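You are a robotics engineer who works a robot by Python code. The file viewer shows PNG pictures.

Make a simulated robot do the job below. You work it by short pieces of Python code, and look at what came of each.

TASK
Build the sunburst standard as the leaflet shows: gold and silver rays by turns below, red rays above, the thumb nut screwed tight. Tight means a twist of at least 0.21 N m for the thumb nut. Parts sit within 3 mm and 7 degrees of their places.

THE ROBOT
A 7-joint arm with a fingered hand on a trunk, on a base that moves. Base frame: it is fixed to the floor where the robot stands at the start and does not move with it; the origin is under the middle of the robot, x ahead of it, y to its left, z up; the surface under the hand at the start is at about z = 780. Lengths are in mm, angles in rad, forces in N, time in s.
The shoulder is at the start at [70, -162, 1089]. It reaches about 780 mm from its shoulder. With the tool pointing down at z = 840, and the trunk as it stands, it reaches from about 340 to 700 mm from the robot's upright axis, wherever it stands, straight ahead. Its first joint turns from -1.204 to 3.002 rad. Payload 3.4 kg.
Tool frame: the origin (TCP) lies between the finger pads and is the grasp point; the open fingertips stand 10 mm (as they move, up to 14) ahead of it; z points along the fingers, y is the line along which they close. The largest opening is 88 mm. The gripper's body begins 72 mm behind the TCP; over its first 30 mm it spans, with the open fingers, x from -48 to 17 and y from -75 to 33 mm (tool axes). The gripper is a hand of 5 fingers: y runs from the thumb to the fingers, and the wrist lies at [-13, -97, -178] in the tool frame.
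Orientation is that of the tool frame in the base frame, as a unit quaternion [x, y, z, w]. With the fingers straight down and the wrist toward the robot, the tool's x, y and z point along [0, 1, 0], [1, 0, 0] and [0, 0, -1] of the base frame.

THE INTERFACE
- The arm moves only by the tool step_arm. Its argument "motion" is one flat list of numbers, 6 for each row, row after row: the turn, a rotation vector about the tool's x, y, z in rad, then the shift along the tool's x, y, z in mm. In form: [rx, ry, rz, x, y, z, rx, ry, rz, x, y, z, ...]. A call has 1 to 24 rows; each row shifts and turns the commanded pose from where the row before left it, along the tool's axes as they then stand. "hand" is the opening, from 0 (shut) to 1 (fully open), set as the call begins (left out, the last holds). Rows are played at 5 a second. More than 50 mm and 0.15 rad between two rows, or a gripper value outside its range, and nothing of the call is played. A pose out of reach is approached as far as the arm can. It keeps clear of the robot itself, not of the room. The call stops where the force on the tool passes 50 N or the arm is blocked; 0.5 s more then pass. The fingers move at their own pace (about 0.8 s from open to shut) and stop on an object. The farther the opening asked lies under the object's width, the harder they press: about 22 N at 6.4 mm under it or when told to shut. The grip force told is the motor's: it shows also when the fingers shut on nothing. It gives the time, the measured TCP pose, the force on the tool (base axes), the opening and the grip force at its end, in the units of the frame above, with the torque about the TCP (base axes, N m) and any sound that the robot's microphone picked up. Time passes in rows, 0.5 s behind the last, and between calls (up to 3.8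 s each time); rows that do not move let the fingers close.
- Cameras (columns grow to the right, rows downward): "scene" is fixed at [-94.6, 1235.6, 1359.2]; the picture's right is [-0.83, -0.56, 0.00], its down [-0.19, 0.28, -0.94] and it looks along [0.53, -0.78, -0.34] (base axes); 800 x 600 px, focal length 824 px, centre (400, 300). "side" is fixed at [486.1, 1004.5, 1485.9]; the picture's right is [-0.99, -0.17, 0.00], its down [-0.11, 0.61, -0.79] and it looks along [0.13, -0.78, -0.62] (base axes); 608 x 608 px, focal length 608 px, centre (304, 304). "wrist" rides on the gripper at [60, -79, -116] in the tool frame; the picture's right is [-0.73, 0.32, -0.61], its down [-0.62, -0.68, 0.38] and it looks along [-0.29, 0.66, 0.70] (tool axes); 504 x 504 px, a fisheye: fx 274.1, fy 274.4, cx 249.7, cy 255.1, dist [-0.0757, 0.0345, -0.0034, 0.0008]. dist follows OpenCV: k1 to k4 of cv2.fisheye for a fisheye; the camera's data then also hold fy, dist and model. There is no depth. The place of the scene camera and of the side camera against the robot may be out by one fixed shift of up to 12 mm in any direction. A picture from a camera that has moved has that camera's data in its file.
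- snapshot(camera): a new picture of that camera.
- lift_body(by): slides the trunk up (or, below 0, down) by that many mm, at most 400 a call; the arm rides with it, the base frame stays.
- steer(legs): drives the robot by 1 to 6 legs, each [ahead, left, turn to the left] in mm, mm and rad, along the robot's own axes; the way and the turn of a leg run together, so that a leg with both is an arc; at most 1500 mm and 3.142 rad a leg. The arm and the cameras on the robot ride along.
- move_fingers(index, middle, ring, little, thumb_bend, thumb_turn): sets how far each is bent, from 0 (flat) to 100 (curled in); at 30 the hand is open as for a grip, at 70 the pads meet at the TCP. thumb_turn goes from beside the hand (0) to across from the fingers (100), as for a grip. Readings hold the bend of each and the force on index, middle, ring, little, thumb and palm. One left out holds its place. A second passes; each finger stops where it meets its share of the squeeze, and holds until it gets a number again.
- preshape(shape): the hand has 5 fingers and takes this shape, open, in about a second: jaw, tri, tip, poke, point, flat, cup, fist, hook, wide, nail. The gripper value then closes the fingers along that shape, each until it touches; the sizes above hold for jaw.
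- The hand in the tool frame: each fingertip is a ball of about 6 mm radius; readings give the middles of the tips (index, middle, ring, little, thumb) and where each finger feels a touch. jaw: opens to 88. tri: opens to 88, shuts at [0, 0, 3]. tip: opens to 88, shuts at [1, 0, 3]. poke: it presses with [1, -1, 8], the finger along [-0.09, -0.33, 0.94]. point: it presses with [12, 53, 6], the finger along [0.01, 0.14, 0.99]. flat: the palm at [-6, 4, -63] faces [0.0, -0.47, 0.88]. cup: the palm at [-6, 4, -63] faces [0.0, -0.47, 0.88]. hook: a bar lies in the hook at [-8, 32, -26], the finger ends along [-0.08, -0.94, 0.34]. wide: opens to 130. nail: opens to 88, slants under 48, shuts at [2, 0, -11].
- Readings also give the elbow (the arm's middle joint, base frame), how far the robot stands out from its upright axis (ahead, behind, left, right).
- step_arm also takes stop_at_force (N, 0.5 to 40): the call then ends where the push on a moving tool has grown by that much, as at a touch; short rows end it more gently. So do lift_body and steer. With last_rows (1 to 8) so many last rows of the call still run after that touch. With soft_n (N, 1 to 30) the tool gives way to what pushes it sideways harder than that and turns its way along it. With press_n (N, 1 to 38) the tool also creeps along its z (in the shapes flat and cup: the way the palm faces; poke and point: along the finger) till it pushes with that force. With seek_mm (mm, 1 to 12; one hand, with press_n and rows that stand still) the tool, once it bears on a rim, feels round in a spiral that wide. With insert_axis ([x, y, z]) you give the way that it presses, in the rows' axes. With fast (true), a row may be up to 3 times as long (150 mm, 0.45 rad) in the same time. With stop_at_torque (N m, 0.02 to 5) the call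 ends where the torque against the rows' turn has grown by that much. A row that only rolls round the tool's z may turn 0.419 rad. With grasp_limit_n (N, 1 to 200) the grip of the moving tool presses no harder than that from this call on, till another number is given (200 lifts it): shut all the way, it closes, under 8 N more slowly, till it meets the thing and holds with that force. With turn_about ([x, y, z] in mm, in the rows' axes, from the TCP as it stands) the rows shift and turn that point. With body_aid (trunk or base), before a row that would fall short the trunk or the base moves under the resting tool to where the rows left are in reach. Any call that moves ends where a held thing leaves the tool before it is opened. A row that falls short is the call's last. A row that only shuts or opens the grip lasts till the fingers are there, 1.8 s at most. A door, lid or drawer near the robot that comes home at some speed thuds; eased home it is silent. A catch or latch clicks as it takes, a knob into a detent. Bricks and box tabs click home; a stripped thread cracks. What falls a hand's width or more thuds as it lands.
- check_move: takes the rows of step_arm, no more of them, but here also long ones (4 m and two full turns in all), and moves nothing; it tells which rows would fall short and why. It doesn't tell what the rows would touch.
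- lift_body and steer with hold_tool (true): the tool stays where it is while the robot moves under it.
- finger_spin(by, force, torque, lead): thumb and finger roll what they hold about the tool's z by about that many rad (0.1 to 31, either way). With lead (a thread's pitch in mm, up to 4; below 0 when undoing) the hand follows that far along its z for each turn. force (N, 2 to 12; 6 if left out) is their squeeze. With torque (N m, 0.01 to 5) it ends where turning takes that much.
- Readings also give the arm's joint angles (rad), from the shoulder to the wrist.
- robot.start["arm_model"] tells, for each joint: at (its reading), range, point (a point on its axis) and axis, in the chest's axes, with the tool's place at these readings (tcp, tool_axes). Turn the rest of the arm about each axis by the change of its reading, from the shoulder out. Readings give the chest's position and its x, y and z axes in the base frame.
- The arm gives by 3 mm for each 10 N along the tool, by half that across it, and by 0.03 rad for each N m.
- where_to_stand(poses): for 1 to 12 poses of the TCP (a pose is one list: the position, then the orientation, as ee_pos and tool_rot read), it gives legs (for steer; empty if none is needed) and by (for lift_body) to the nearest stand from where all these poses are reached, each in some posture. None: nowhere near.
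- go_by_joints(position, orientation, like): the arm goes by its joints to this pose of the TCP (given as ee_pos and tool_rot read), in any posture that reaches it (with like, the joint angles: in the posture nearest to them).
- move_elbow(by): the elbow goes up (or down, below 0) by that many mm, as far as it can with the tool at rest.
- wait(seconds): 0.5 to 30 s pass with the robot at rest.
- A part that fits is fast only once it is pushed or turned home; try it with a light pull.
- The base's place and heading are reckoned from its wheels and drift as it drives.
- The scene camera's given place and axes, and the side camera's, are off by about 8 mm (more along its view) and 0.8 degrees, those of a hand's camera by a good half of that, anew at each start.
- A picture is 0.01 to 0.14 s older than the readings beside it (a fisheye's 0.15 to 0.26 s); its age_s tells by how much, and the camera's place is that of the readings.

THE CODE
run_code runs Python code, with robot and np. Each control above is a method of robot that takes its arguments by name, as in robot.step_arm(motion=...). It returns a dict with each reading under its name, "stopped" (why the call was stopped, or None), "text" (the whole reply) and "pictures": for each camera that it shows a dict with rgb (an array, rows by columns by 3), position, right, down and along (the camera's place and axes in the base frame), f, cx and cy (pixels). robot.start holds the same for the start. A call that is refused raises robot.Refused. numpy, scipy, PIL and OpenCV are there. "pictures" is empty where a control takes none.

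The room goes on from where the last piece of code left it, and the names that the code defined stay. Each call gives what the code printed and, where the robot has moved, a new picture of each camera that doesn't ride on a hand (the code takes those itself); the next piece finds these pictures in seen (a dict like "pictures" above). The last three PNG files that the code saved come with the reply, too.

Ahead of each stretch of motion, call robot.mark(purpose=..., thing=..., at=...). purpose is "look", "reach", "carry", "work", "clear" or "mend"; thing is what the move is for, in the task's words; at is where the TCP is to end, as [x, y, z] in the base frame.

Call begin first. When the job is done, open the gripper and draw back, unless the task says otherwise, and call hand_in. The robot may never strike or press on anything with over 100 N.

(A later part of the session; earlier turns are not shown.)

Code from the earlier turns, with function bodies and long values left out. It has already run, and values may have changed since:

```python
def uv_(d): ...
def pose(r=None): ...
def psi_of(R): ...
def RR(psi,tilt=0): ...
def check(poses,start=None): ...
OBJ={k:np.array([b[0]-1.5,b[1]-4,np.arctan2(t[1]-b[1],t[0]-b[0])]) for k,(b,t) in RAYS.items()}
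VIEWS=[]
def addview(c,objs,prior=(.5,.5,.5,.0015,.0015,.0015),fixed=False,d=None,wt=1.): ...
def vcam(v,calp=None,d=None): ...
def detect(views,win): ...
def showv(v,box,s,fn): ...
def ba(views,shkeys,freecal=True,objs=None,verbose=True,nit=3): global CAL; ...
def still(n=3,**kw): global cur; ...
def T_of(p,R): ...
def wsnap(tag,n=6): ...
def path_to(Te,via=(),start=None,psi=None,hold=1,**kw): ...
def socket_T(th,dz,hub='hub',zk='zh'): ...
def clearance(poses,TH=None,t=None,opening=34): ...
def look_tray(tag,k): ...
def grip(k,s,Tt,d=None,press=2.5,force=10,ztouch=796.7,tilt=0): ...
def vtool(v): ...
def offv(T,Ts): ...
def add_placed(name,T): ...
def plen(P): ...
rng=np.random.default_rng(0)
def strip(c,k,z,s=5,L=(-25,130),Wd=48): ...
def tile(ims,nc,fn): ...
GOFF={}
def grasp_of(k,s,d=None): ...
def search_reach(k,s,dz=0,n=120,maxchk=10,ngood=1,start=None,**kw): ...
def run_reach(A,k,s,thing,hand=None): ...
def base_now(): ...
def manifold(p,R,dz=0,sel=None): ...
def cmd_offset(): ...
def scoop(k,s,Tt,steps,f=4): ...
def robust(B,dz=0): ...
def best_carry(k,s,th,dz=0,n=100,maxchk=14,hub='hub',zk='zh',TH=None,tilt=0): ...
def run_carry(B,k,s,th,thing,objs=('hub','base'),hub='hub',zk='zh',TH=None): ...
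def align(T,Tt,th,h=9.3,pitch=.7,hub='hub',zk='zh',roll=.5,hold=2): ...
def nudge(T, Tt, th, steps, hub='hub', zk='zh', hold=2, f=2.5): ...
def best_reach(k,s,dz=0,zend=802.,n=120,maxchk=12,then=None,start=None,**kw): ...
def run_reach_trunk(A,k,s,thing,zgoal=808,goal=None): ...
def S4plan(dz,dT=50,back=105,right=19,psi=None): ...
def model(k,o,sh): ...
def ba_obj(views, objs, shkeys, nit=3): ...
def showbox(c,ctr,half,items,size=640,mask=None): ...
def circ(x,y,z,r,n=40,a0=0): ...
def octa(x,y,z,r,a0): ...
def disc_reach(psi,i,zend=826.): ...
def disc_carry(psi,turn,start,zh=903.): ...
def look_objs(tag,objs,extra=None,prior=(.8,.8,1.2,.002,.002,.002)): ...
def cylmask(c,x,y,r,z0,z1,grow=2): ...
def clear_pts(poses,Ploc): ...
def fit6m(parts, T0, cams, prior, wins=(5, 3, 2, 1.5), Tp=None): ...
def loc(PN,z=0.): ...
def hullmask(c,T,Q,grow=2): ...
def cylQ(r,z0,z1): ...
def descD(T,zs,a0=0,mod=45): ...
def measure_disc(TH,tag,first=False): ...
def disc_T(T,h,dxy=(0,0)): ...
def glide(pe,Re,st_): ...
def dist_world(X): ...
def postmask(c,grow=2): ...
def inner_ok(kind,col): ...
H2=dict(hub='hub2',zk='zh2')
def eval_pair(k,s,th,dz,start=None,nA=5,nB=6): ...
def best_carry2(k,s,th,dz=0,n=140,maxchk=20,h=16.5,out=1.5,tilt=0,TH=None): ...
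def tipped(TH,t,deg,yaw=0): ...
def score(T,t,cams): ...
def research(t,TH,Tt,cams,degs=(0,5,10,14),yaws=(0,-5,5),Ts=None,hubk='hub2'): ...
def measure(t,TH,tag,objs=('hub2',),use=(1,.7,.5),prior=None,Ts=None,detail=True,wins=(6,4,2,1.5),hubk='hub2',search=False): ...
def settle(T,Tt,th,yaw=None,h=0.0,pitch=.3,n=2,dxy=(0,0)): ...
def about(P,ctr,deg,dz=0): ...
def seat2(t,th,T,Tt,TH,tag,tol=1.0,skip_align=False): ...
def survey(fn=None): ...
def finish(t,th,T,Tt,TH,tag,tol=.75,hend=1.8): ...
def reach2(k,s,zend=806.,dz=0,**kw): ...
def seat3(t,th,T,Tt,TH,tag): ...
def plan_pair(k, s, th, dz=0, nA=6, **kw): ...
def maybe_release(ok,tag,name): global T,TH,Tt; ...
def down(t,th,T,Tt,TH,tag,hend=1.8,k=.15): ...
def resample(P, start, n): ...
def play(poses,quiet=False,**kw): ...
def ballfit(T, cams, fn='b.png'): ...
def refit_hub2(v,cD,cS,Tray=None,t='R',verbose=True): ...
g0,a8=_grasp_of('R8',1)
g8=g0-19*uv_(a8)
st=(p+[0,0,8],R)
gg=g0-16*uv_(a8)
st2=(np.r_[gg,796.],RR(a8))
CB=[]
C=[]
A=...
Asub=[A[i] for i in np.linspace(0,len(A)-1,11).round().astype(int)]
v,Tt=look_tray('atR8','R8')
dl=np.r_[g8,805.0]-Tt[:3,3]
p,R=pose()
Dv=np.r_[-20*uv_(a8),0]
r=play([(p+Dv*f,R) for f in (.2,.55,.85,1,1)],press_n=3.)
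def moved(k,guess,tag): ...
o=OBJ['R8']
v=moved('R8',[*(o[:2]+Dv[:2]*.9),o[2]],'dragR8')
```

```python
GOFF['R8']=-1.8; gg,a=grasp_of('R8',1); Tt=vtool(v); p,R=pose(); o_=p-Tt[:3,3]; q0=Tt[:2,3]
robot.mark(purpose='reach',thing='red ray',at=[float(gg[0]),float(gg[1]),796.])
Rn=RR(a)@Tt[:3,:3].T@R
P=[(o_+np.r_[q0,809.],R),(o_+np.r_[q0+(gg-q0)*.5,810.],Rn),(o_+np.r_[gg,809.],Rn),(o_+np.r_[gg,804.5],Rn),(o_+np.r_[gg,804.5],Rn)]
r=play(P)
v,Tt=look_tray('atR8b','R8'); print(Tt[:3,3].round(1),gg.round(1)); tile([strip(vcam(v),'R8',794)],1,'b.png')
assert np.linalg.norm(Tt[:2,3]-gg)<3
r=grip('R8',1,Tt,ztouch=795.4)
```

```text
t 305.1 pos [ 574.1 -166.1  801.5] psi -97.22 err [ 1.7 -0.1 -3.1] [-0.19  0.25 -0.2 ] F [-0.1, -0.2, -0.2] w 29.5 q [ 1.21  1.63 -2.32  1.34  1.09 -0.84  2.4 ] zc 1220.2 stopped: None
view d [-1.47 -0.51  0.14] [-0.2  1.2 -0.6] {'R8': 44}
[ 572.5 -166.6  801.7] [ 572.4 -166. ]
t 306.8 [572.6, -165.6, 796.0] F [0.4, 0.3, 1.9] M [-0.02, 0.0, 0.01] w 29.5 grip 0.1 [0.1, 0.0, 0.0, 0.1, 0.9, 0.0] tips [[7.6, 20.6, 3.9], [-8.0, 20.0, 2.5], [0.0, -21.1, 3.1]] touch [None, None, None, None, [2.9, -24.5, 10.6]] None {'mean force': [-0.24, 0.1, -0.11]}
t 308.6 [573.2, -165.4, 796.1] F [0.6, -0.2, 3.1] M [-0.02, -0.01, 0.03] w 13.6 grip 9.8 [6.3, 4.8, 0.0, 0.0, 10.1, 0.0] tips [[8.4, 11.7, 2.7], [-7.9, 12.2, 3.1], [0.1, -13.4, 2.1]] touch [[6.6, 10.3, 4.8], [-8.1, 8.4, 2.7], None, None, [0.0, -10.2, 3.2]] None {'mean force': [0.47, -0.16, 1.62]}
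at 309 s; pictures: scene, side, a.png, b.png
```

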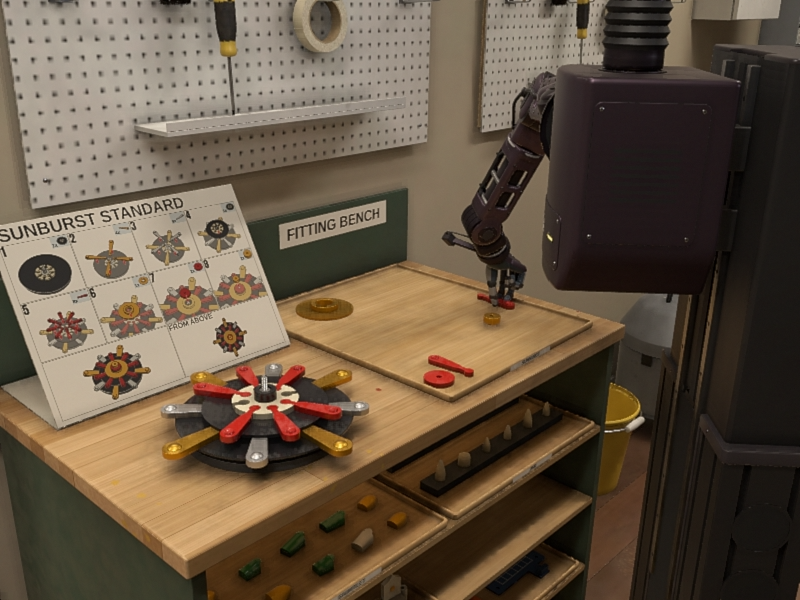

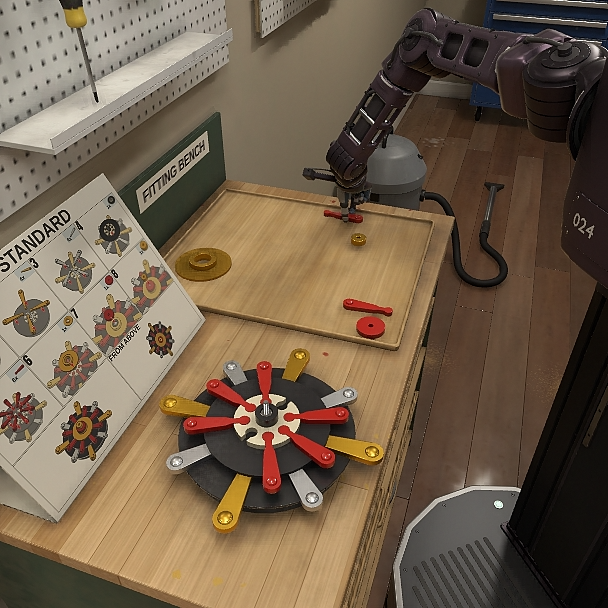

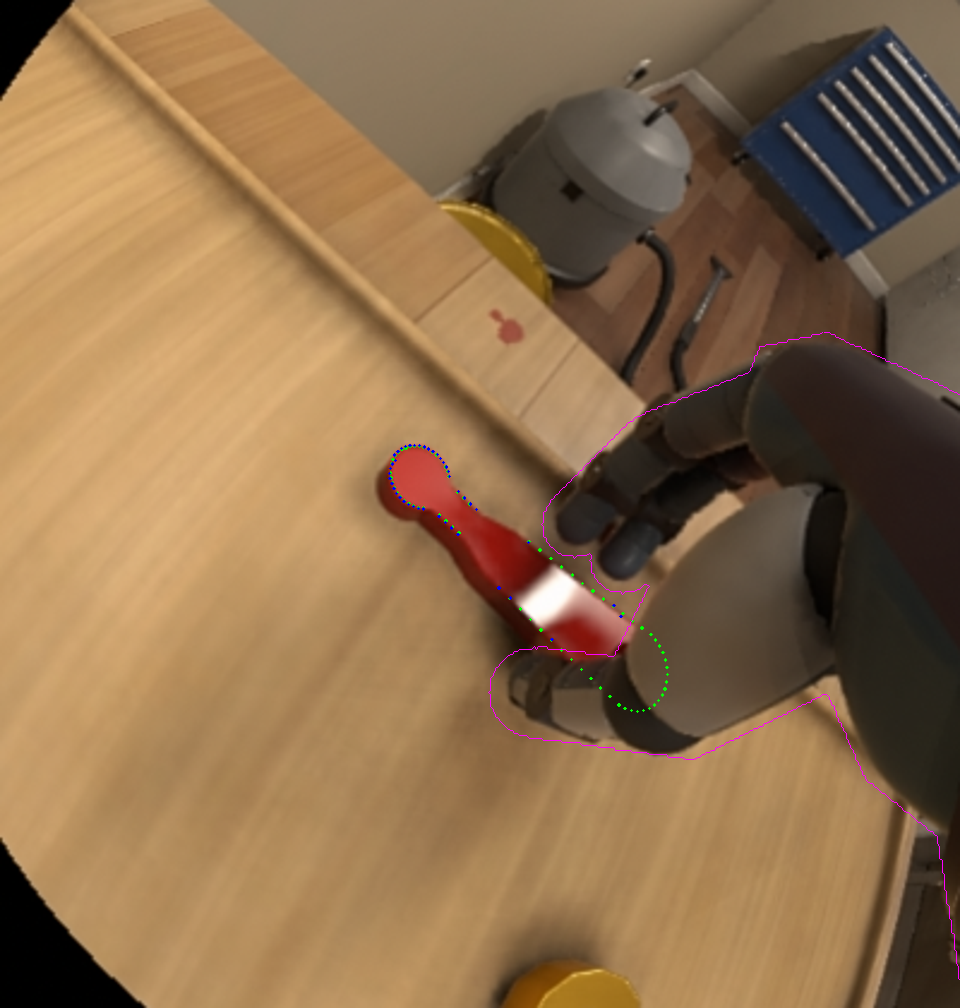

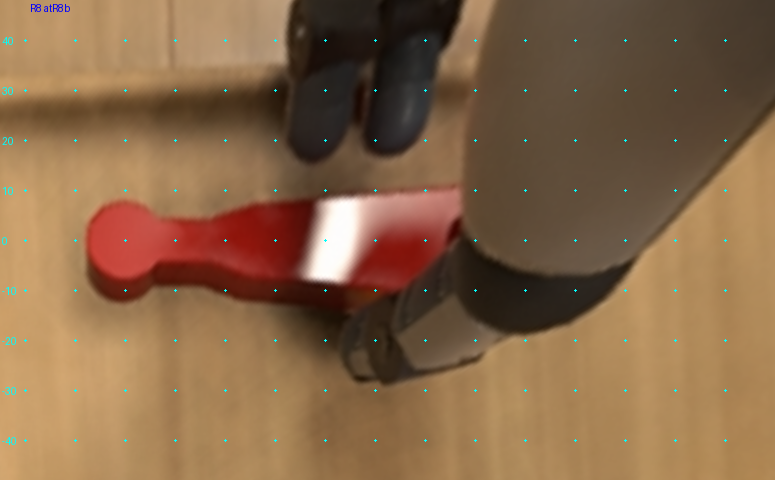

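```python
th=238.5; Ts=socket_T(th,0,**H2); B=best_carry2('R8',1,th,h=17.5,out=1.,n=200,maxchk=40)
print(np.array([[*q,psi_of(Q)] for q,Q in B]).round(0))
T,Tt,TH,v,cams=run_carry(B,'R8',1,th,'red ray',objs=('hub2',),**H2)
```

```text
carry 0 24.9 [[573.0, -165.0, 845.0, -97.0], [585.0, 32.0, 870.0, -90.0], [582.0, 389.0, 876.0, -29.0]] 10 +0 (row 10: joint 1, 6, 7 at its end (1 is at the shoulder); sh
carry 0 24.9 [[573.0, -165.0, 845.0, -97.0], [633.0, 139.0, 860.0, -44.0], [570.0, 370.0, 877.0, -29.0]] 10 +0 (row 11: joint 3, 6 at its end (1 is at the shoulder); short
carry 0 25.0 [[573.0, -165.0, 845.0, -97.0], [576.0, 171.0, 876.0, -52.0], [580.0, 386.0, 891.0, -29.0]] 10 +0 (row 10: joint 1, 7 at its end (1 is at the shoulder); short
carry 0 25.0 [[573.0, -165.0, 845.0, -97.0], [576.0, -16.0, 865.0, -76.0], [581.0, 388.0, 889.0, -29.0]] 10 +0 (row 10: joint 1, 7 at its end (1 is at the shoulder); short
carry 0 25.0 [[573.0, -165.0, 845.0, -97.0], [624.0, 173.0, 853.0, -61.0], [572.0, 373.0, 902.0, -29.0]] 10 +0 (row 9: joint 1, 7 at its end (1 is at the shoulder); short 
carry 0 25.0 [[573.0, -165.0, 845.0, -97.0], [563.0, 21.0, 863.0, -77.0], [570.0, 369.0, 912.0, -29.0]] 10 +0 (row 10: joint 1, 6, 7 at its end (1 is at the shoulder); sh
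carry 0 25.1 [[573.0, -165.0, 845.0, -97.0], [646.0, 89.0, 871.0, -65.0], [571.0, 372.0, 896.0, -29.0]] 10 +0 (row 12: joint 1, 7 at its end (1 is at the shoulder); short
carry 0 25.1 [[573.0, -165.0, 845.0, -97.0], [593.0, 171.0, 869.0, -60.0], [558.0, 277.0, 871.0, -37.0], [580.0, 385.0, 903.0, -29.0]] 10 +0 (row 9: joint 1, 7 at its end (1 is at the shoulder); short 
carry 0 25.1 [[573.0, -165.0, 845.0, -97.0], [664.0, 121.0, 857.0, -54.0], [574.0, 375.0, 900.0, -29.0]] 10 +0 (row 12: joint 1, 7 at its end (1 is at the shoulder); short
carry 0 25.9 [[573.0, -165.0, 845.0, -97.0], [639.0, 153.0, 872.0, -18.0], [580.0, 386.0, 869.0, -29.0]] 10 -14 (row 14: joint 3, 6 at its end (1 is at the shoulder); short
carry 0 26.0 [[573.0, -165.0, 845.0, -97.0], [568.0, 49.0, 854.0, -48.0], [573.0, 375.0, 909.0, -29.0]] 10 +0 (row 11: joint 1, 7 at its end (1 is at the shoulder); short
carry 0 26.0 [[573.0, -165.0, 845.0, -97.0], [577.0, 81.0, 879.0, -41.0], [561.0, 271.0, 904.0, -20.0], [575.0, 378.0, 872.0, -29.0]] 10 +0 (row 13: joint 1, 4, 7 at its end (1 is at the shoulder); sh
carry 0 26.0 [[573.0, -165.0, 845.0, -97.0], [641.0, 21.0, 873.0, -55.0], [582.0, 389.0, 880.0, -29.0]] 10 +0 (row 12: joint 1, 7 at its end (1 is at the shoulder); short
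carry 0 26.1 [[573.0, -165.0, 845.0, -97.0], [569.0, 94.0, 879.0, -36.0], [567.0, 365.0, 912.0, -29.0]] 10 +0 (row 13: joint 1, 7 at its end (1 is at the shoulder); short
carry 0 26.1 [[573.0, -165.0, 845.0, -97.0], [586.0, 159.0, 878.0, -86.0], [571.0, 371.0, 914.0, -29.0]] 10 +0 (row 9: joint 6, 7 at its end (1 is at the shoulder); short 
carry 0 26.1 [[573.0, -165.0, 845.0, -97.0], [594.0, 50.0, 863.0, -54.0], [580.0, 386.0, 913.0, -29.0]] 10 +0 (row 12: joint 1, 7 at its end (1 is at the shoulder); short
carry 0 26.1 [[573.0, -165.0, 845.0, -97.0], [567.0, 136.0, 854.0, -38.0], [540.0, 243.0, 857.0, -22.0], [573.0, 375.0, 907.0, -29.0]] 10 +0 (row 10: joint 1 at its end (1 is at the shoulder); short by
carry 0 26.1 [[573.0, -165.0, 845.0, -97.0], [635.0, 58.0, 873.0, -41.0], [583.0, 391.0, 903.0, -29.0]] 10 +0 (row 13: joint 1, 2, 7 at its end (1 is at the shoulder); sh
carry 0 26.1 [[573.0, -165.0, 845.0, -97.0], [612.0, 50.0, 865.0, -54.0], [553.0, 235.0, 877.0, -16.0], [572.0, 373.0, 901.0, -29.0]] 10 +0 (row 11: joint 1, 7 at its end (1 is at the shoulder); short
carry 0 26.1 [[573.0, -165.0, 845.0, -97.0], [659.0, 111.0, 852.0, -69.0], [575.0, 237.0, 869.0, -38.0], [576.0, 379.0, 886.0, -29.0]] 10 +0 (row 11: joint 1, 7 at its end (1 is at the shoulder); short
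carry 0 26.2 [[573.0, -165.0, 845.0, -97.0], [652.0, 141.0, 855.0, -37.0], [625.0, 336.0, 904.0, -23.0], [580.0, 387.0, 863.0, -29.0]] 10 
[[ 573. -165.  802.  -97.]
 [ 575. -157.  820.  -96.]
 [ 584. -123.  837.  -89.]
 [ 594.  -86.  844.  -81.]
 [ 603.  -49.  848.  -74.]
 [ 613.  -12.  850.  -67.]
 [ 622.   26.  852.  -59.]
 [ 630.   65.  854.  -52.]
 [ 637.  105.  857.  -46.]
 [ 641.  144.  862.  -40.]
 [ 642.  183.  868.  -35.]
 [ 641.  222.  876.  -31.]
 [ 635.  261.  885.  -28.]
 [ 628.  300.  891.  -26.]
 [ 616.  338.  892.  -25.]
 [ 597.  368.  878.  -26.]
 [ 586.  389.  859.  -28.]
 [ 588.  398.  849.  -29.]
 [ 588.  398.  849.  -29.]
 [ 588.  398.  849.  -29.]]
t 313.4 pos [586.7 398.  847.5] psi -28.56 err [-0.8 -0.2 -1.4] [0.14 0.22 0.04] F [-0.4, 1.2, -0.1] w 12.4 q [ 1.63  0.43 -2.48  2.05  0.91 -1.4   2.9 ] zc 1225.1 stopped: None
[4.5, 4.7, 0.0, 0.0, 9.1, 0.0] [[8.0, 7.9, 2.9], [-7.9, 8.2, 2.8], None, None, [0.0, -10.0, 2.9]] elbow [594.2, 281.6, 1220.1]
hub2 dx -0.20 dy -0.40 yaw 0.55 [195, 173]
view d [1.58 0.94 0.52] [ 1.1 -1.  -0.4] {'hub2': 180} tool [45.74  1.82 17.53]
  fixed  offset along 1.12 across 2.10 height 15.30 yaw -1.18 0 pitch(ball down+) 0.71 roll 2.53 [0.58 0.55 0.65] [(39, 0.1), (25, 0.1)]
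  all    offset along -0.03 across 1.65 height 15.88 yaw -0.99 0 pitch(ball down+) 0.06 roll 0.44 [0.13 0.29 0.44] [(40, 0.19), (38, 0.17), (25, 0.33)]
  scores [63, 62, 62, 62, 62, 39]
  in hand: ball [45.7  1.9  1.8] grasp pt [-0.2 -1.   1.6]
at 313 s; pictures: scene, side, a.png
```

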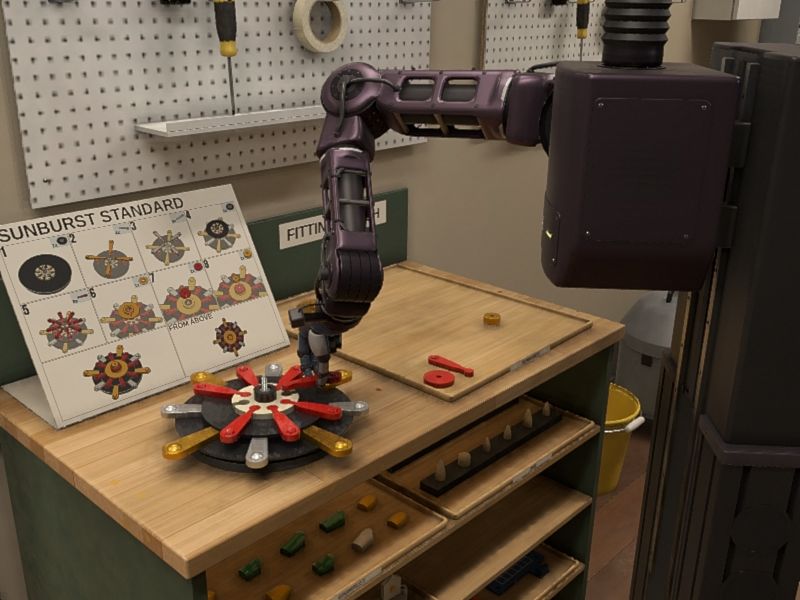

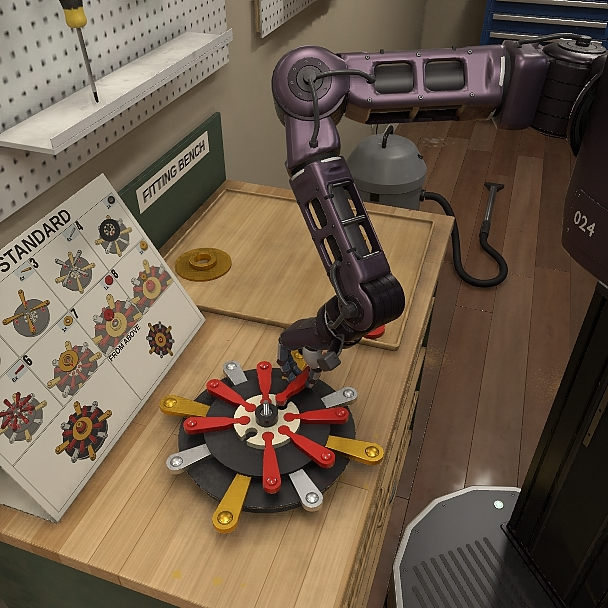

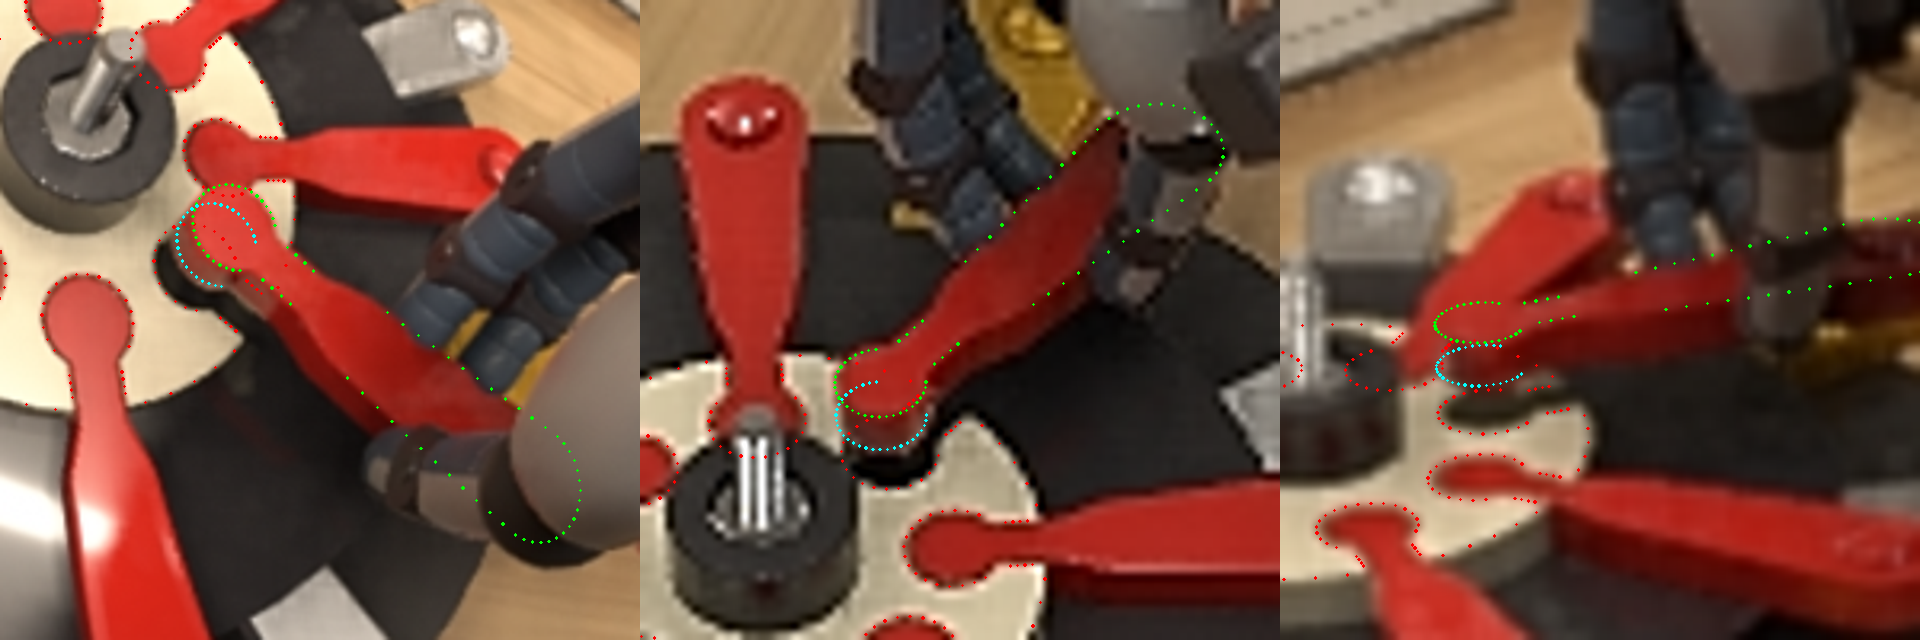

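```python
r=align(T,Tt,th,h=10.8,pitch=1.2,**H2)
T,Tt,TH,v,cams=measure('R',TH,'R8b',Ts=Ts); o=offv(T,Ts)
if np.hypot(*o[:2])<1.15:
    T,Tt,TH,ok=down('R',th,T,Tt,TH,'R8'); print(ok); maybe_release(ok,'R8rel','pR238')
```

```text
t 314.5 pos [586.3 399.2 844.2] psi -27.90 err [0.3 0.8 0.9] [-0.03  0.02 -0.31] F [-0.1, 1.4, -0.2] w 12.4 q [ 1.62  0.42 -2.48  2.03  0.92 -1.39  2.87] zc 1225.1 stopped: None
hub2 dx -0.22 dy -0.37 yaw 0.53 [187, 154]
view d [ 0.53 -0.89 -0.52] [-0.3  0.3 -0.6] {'hub2': 189} tool [47.28  0.9  13.25]
  fixed  offset along 1.27 across -0.05 height 10.71 yaw 1.10 4 pitch(ball down+) 0.85 roll 3.26 [0.43 0.47 0.48] [(40, 0.14), (47, 0.2)]
  all    offset along 1.41 across 0.27 height 10.42 yaw 0.03 2 pitch(ball down+) 1.22 roll 0.67 [0.12 0.25 0.36] [(40, 0.18), (40, 0.13), (47, 0.25)]
  scores [75, 75, 75, 74, 74, 35]
  in hand: ball [45.9  2.   1.9] grasp pt [-0.1 -0.6  1.9]
at 315 s; pictures: scene, side, a.png
```

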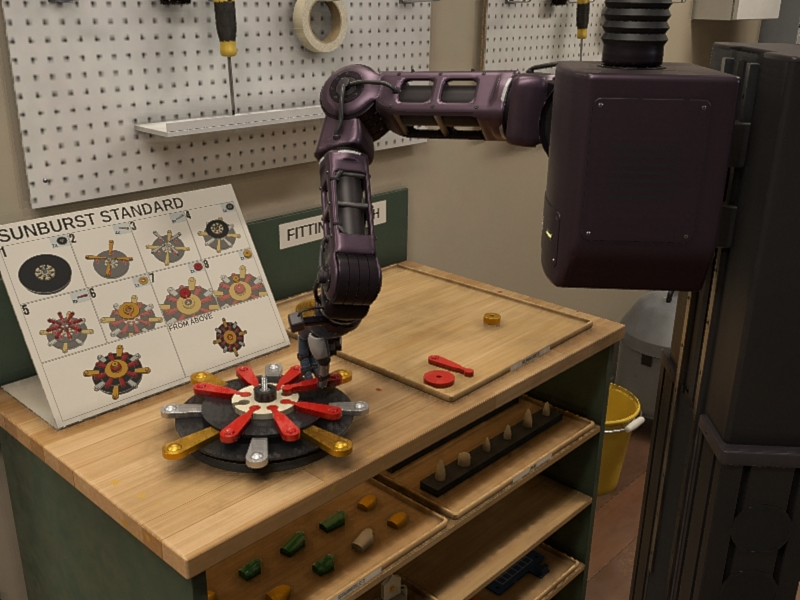

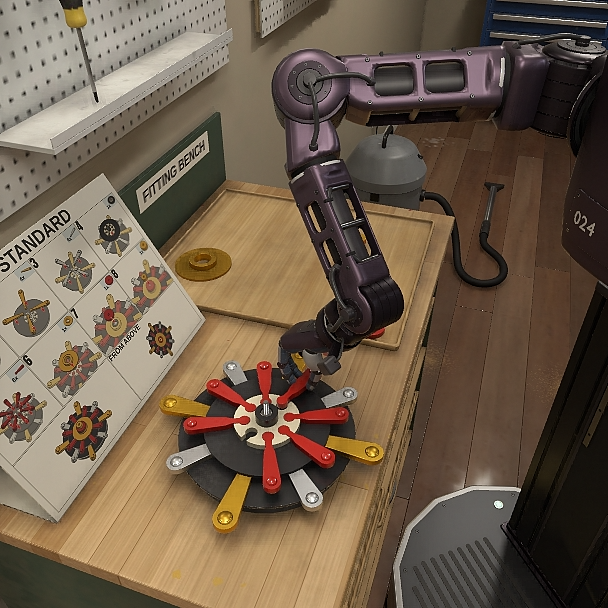

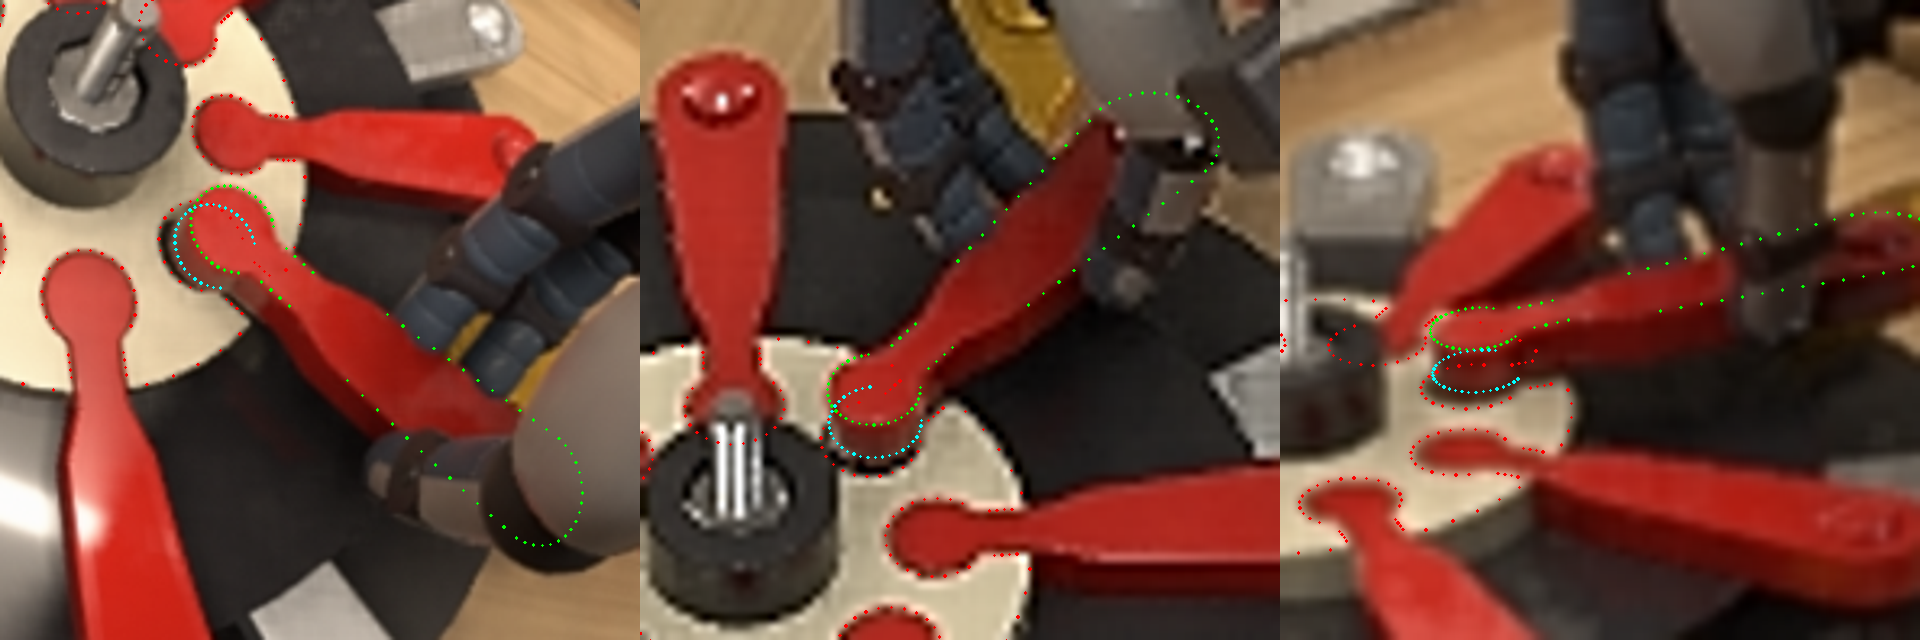

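```python
T,Tt,TH,ok=finish('R',th,T,Tt,TH,'R8'); print(ok); maybe_release(ok,'R8rel','pR238')
```

```text
t 315.5 pos [587.8 399.2 842.8] psi -27.90 err [ 1.1 -1.1 -0.8] [-0.1  -0.06  0.  ] F [-0.2, 0.1, -0.2] w 12.4 q [ 1.62  0.42 -2.48  2.02  0.92 -1.39  2.86] zc 1225.1 stopped: None
hub2 dx -0.21 dy -0.37 yaw 0.53 [187, 153]
view d [ 0.4   0.07 -0.27] [ 0.5  0.3 -0.5] {'hub2': 188} tool [45.67  1.53 12.05]
  fixed  offset along -0.14 across 0.42 height 9.69 yaw 0.75 9 pitch(ball down+) 1.00 roll 3.34 [0.48 0.5  0.5 ] [(40, 0.13), (38, 0.11)]
  all    offset along -0.17 across 0.88 height 9.26 yaw -0.17 1 pitch(ball down+) 1.40 roll 0.53 [0.13 0.26 0.37] [(40, 0.16), (39, 0.11), (37, 0.26)]
  scores [72, 71, 71, 71, 71, 35]
  in hand: ball [45.9  2.   1.9] grasp pt [-0.1 -0.8  1.7]
False
at 316 s; pictures: scene, side, a.png
```

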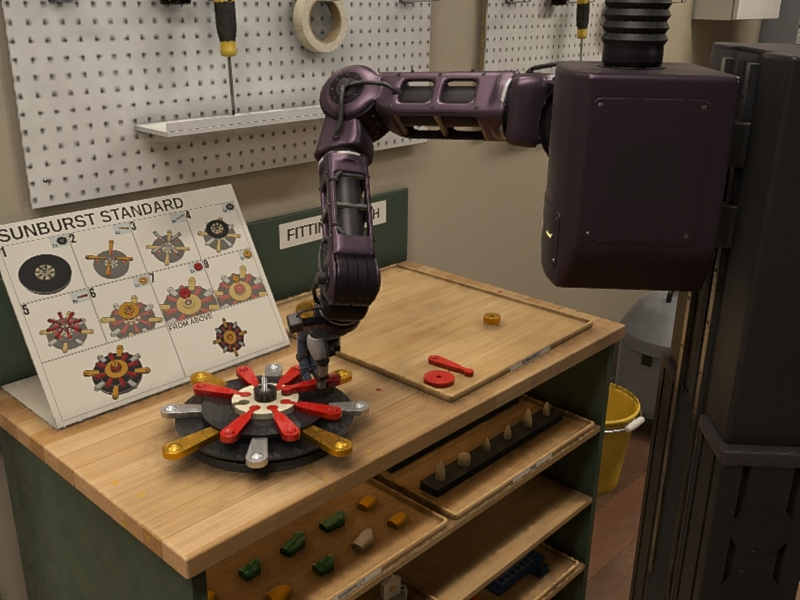

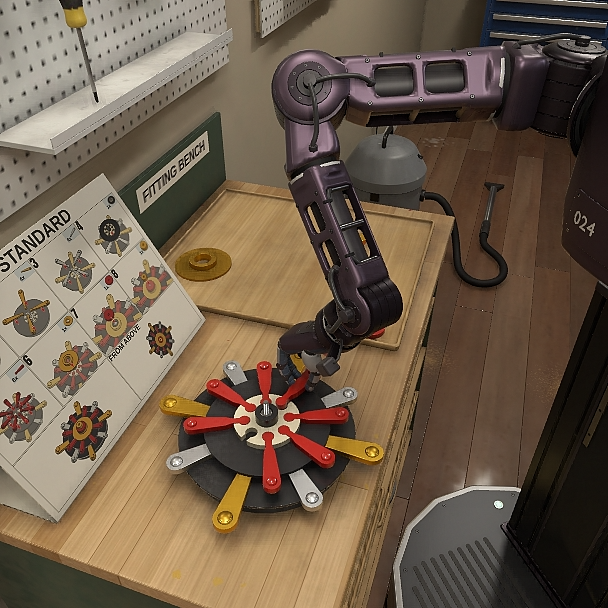

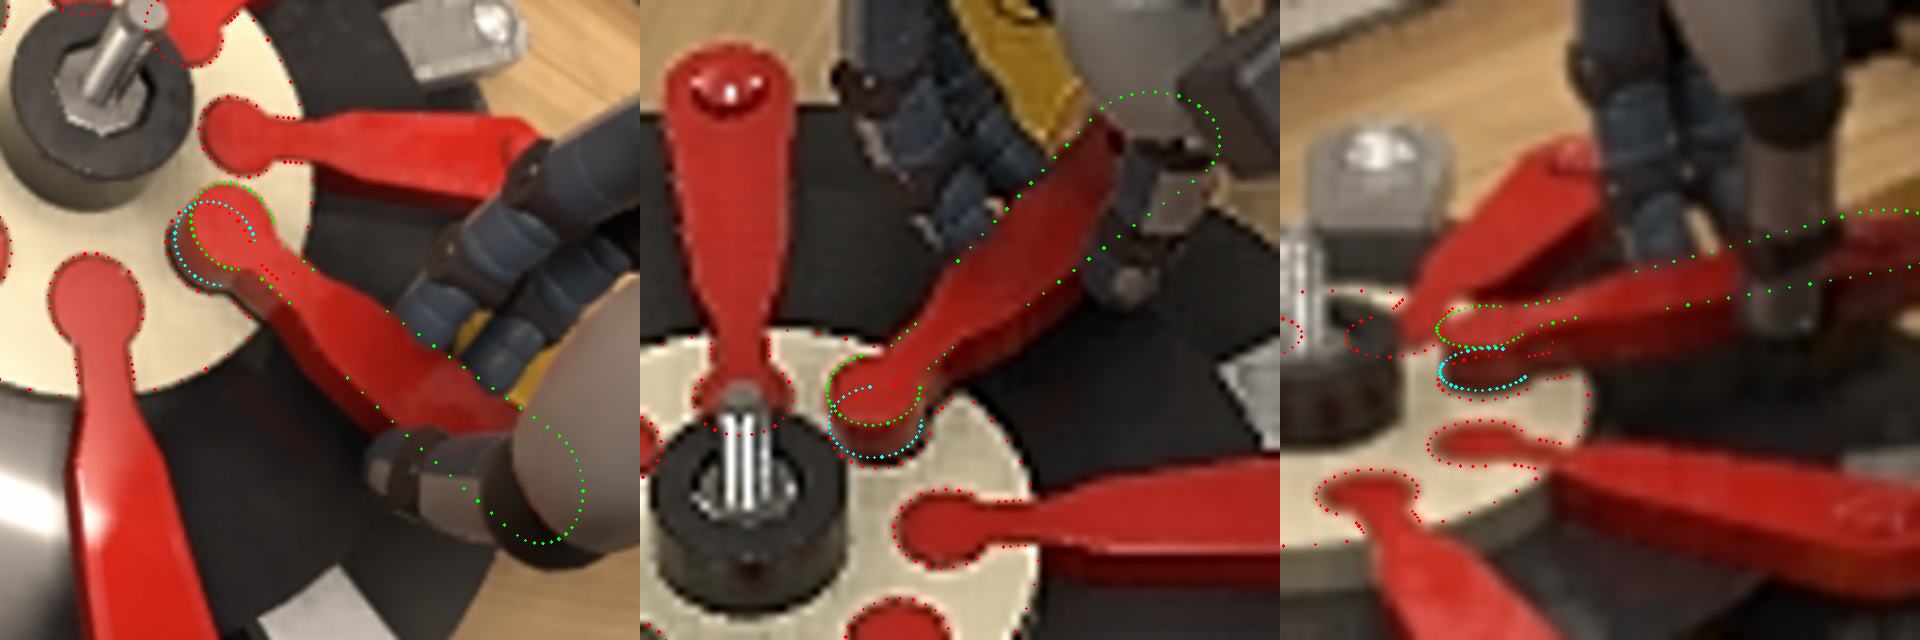

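```python
T,Tt,TH,ok=down('R',th,T,Tt,TH,'R8',k=.2); print(ok); maybe_release(ok,'R8rel','pR238')
```

```text
t 317.1 pos [587.1 398.6 835.3] psi -27.58 err [-0.1 -0.7  0.3] [ 0.19 -0.    0.14] F [-0.2, -0.3, 0.7] w 12.9 q [ 1.6   0.42 -2.48  2.01  0.9  -1.39  2.87] zc 1225.1 stopped: None
[4.9, 4.6, 0.1, 0.1, 9.3, 0.0] [[5.9, 6.8, 2.5], [-8.4, 8.3, 2.3], None, None, [-1.8, -10.8, 2.0]]
hub2 dx -0.14 dy -0.36 yaw 0.42 [184, 142]
view d [-0.82  0.92  0.81] [-0.1 -0.1  3. ] {'hub2': 192} tool [46.26  0.12  5.69]
  fixed  offset along 1.78 across -2.74 height 10.45 yaw 2.17 7 pitch(ball down+) -6.97 roll 2.49 [0.51 0.5  0.45] [(41, 0.15), (43, 0.14)]
  all    offset along 1.85 across -2.25 height 10.12 yaw 1.63 2 pitch(ball down+) -6.90 roll 1.18 [0.14 0.25 0.35] [(41, 0.21), (39, 0.2), (45, 0.25)]
  scores [74, 74, 73, 53, 22, 20]
  in hand: ball [44.4  0.5 -5. ] grasp pt [-1.1 -1.1  1.1]
False
at 317 s; pictures: scene, side, a.png
```

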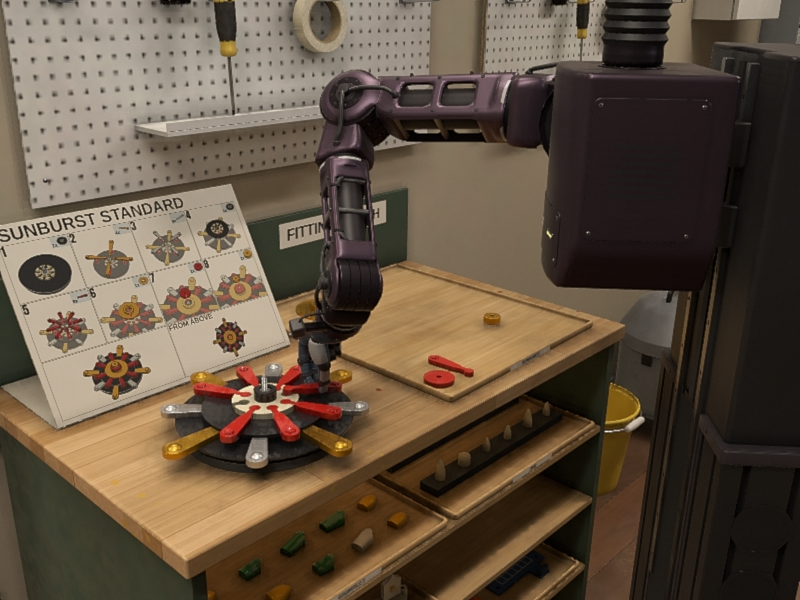

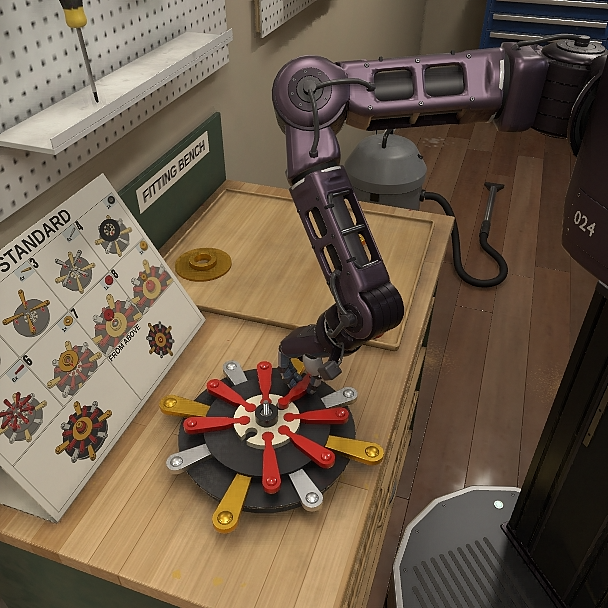

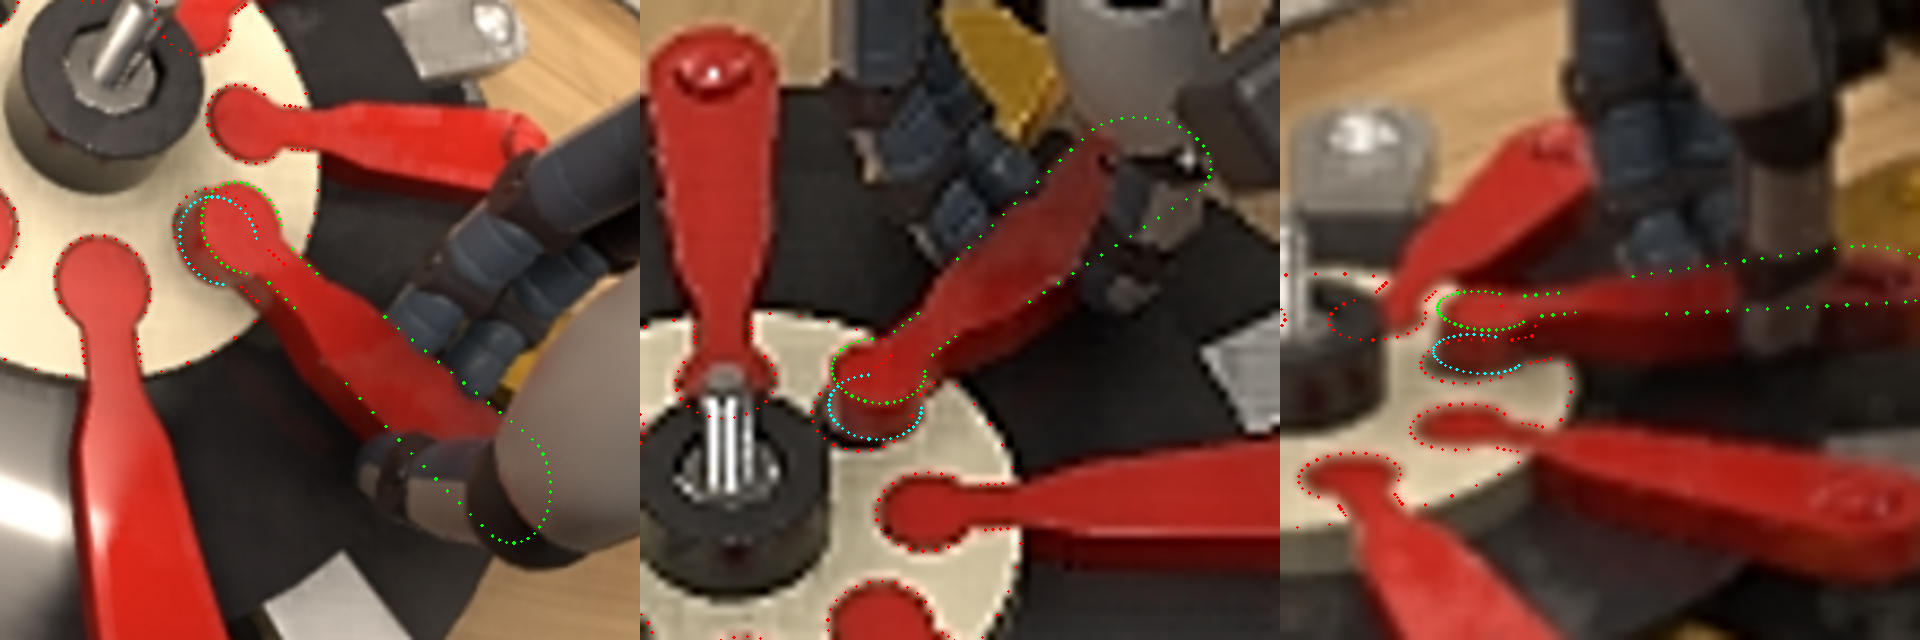

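```python
robot.mark(purpose='mend',thing='red ray: slide it into its socket',at=[588.,399.,835.])
r=nudge(T,Tt,th,[(1.35,-1.4,10.3),(.95,-.55,10.3)],hold=2,**H2); print(r['finger forces'])
T,Tt,TH,v,cams=measure('R',TH,'R8m',Ts=Ts)
```

```text
t 318.1 pos [588.4 398.5 835.6] psi -27.58 err [-0.6  0.   0.1] [0. 0. 0.] F [-0.5, 0.6, 1.4] w 13.7 q [ 1.6   0.42 -2.48  2.01  0.9  -1.38  2.87] zc 1225.1 stopped: None
[4.9, 4.4, 0.0, 0.1, 9.6, 0.1]
hub2 dx 0.05 dy -0.07 yaw 1.30 [187, 149]
view d [ 0.13  0.42 -0.44] [-1.6  0.8  9. ] {'hub2': 189} tool [45.69  1.49  4.83]
  fixed  offset along 1.84 across -2.43 height 10.39 yaw 2.75 2 pitch(ball down+) -7.49 roll 3.29 [0.51 0.48 0.45] [(36, 0.1), (44, 0.1)]
  all    offset along 1.68 across -2.94 height 10.45 yaw 3.33 4 pitch(ball down+) -7.85 roll 1.34 [0.15 0.24 0.33] [(39, 0.16), (38, 0.17), (45, 0.23)]
  scores [71, 71, 70, 70, 70, 42]
  in hand: ball [44.1 -1.9 -6.1] grasp pt [-1.4 -1.9  0.7]
at 318 s; pictures: scene, side, a.png
```

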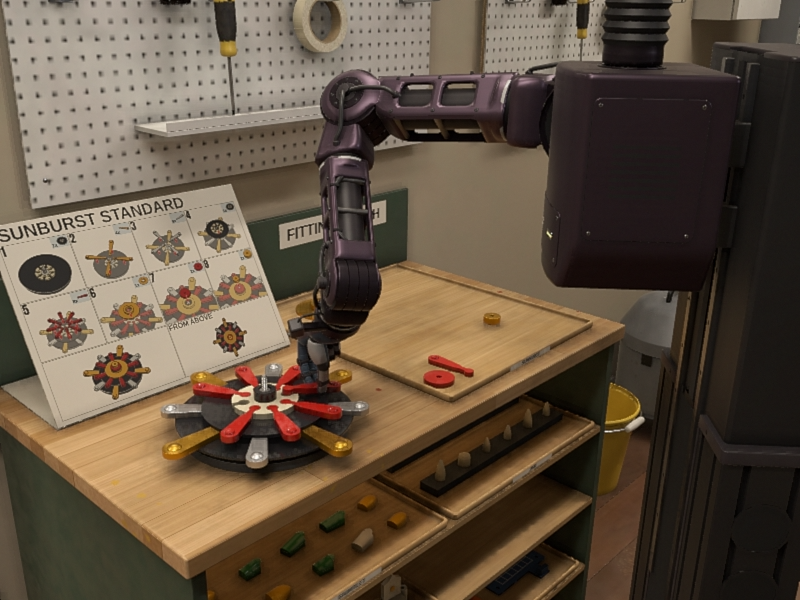

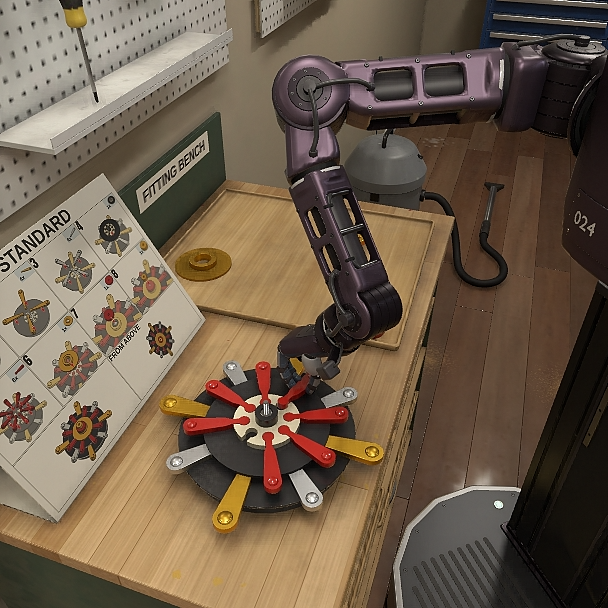

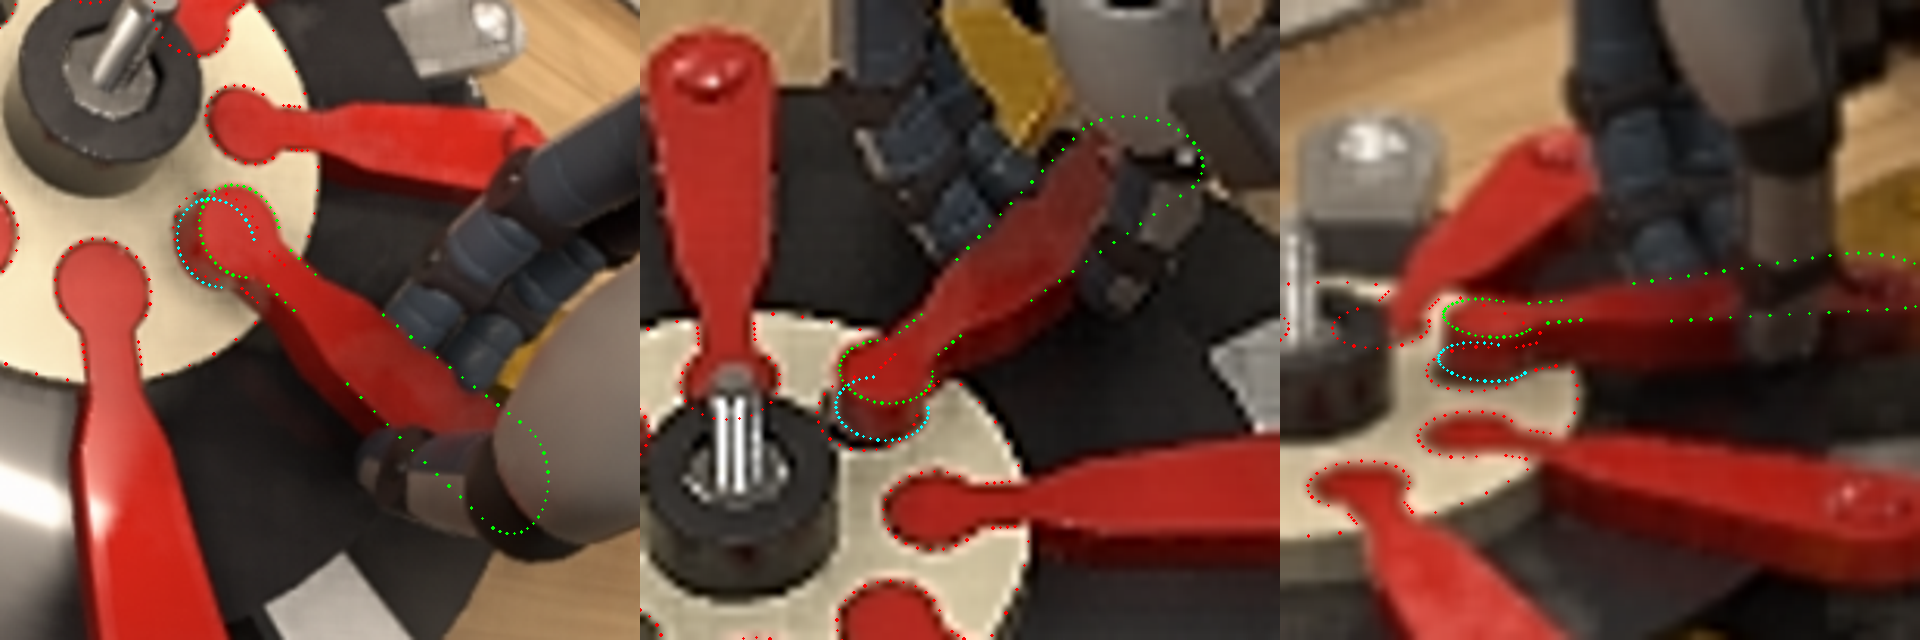

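```python
p,R=pose(); Rs=Ts[:3,:3]
r=play([(p+Rs@np.array(x),R) for x in ((.4,-1.0,0),(.5,-1.6,0),(.5,-1.6,2.5),(.3,-.8,6),(.3,-.5,8.),(.3,-.5,8.),(.3,-.5,8.))])
T,Tt,TH,v,cams=measure('R',TH,'R8u',Ts=Ts)
```

```text
t 319.8 pos [588.7 398.4 842.7] psi -27.58 err [ 0.9 -0.1 -0.9] [-0.06  0.1   0.  ] F [-0.1, 0.1, 0.2] w 14.3 q [ 1.62  0.43 -2.47  2.03  0.91 -1.39  2.86] zc 1225.1 stopped: None
hub2 dx 0.12 dy 0.02 yaw 1.64 [194, 171]
view d [-0.18  0.53  0.06] [ 0.3  0.2 -0.5] {'hub2': 189} tool [46.34  0.42 12.3 ]
  fixed  offset along 0.81 across -0.08 height 10.86 yaw -0.79 2 pitch(ball down+) 0.72 roll 2.59 [0.48 0.52 0.49] [(40, 0.16), (39, 0.1)]
  all    offset along 0.67 across -0.20 height 10.92 yaw -0.98 1 pitch(ball down+) 0.52 roll 1.06 [0.12 0.23 0.34] [(40, 0.13), (40, 0.16), (40, 0.15)]
  scores [74, 74, 73, 52, 34, 16]
  in hand: ball [45.7  1.3  0.8] grasp pt [-0.3 -1.4  1. ]
at 320 s; pictures: scene, side, a.png
```

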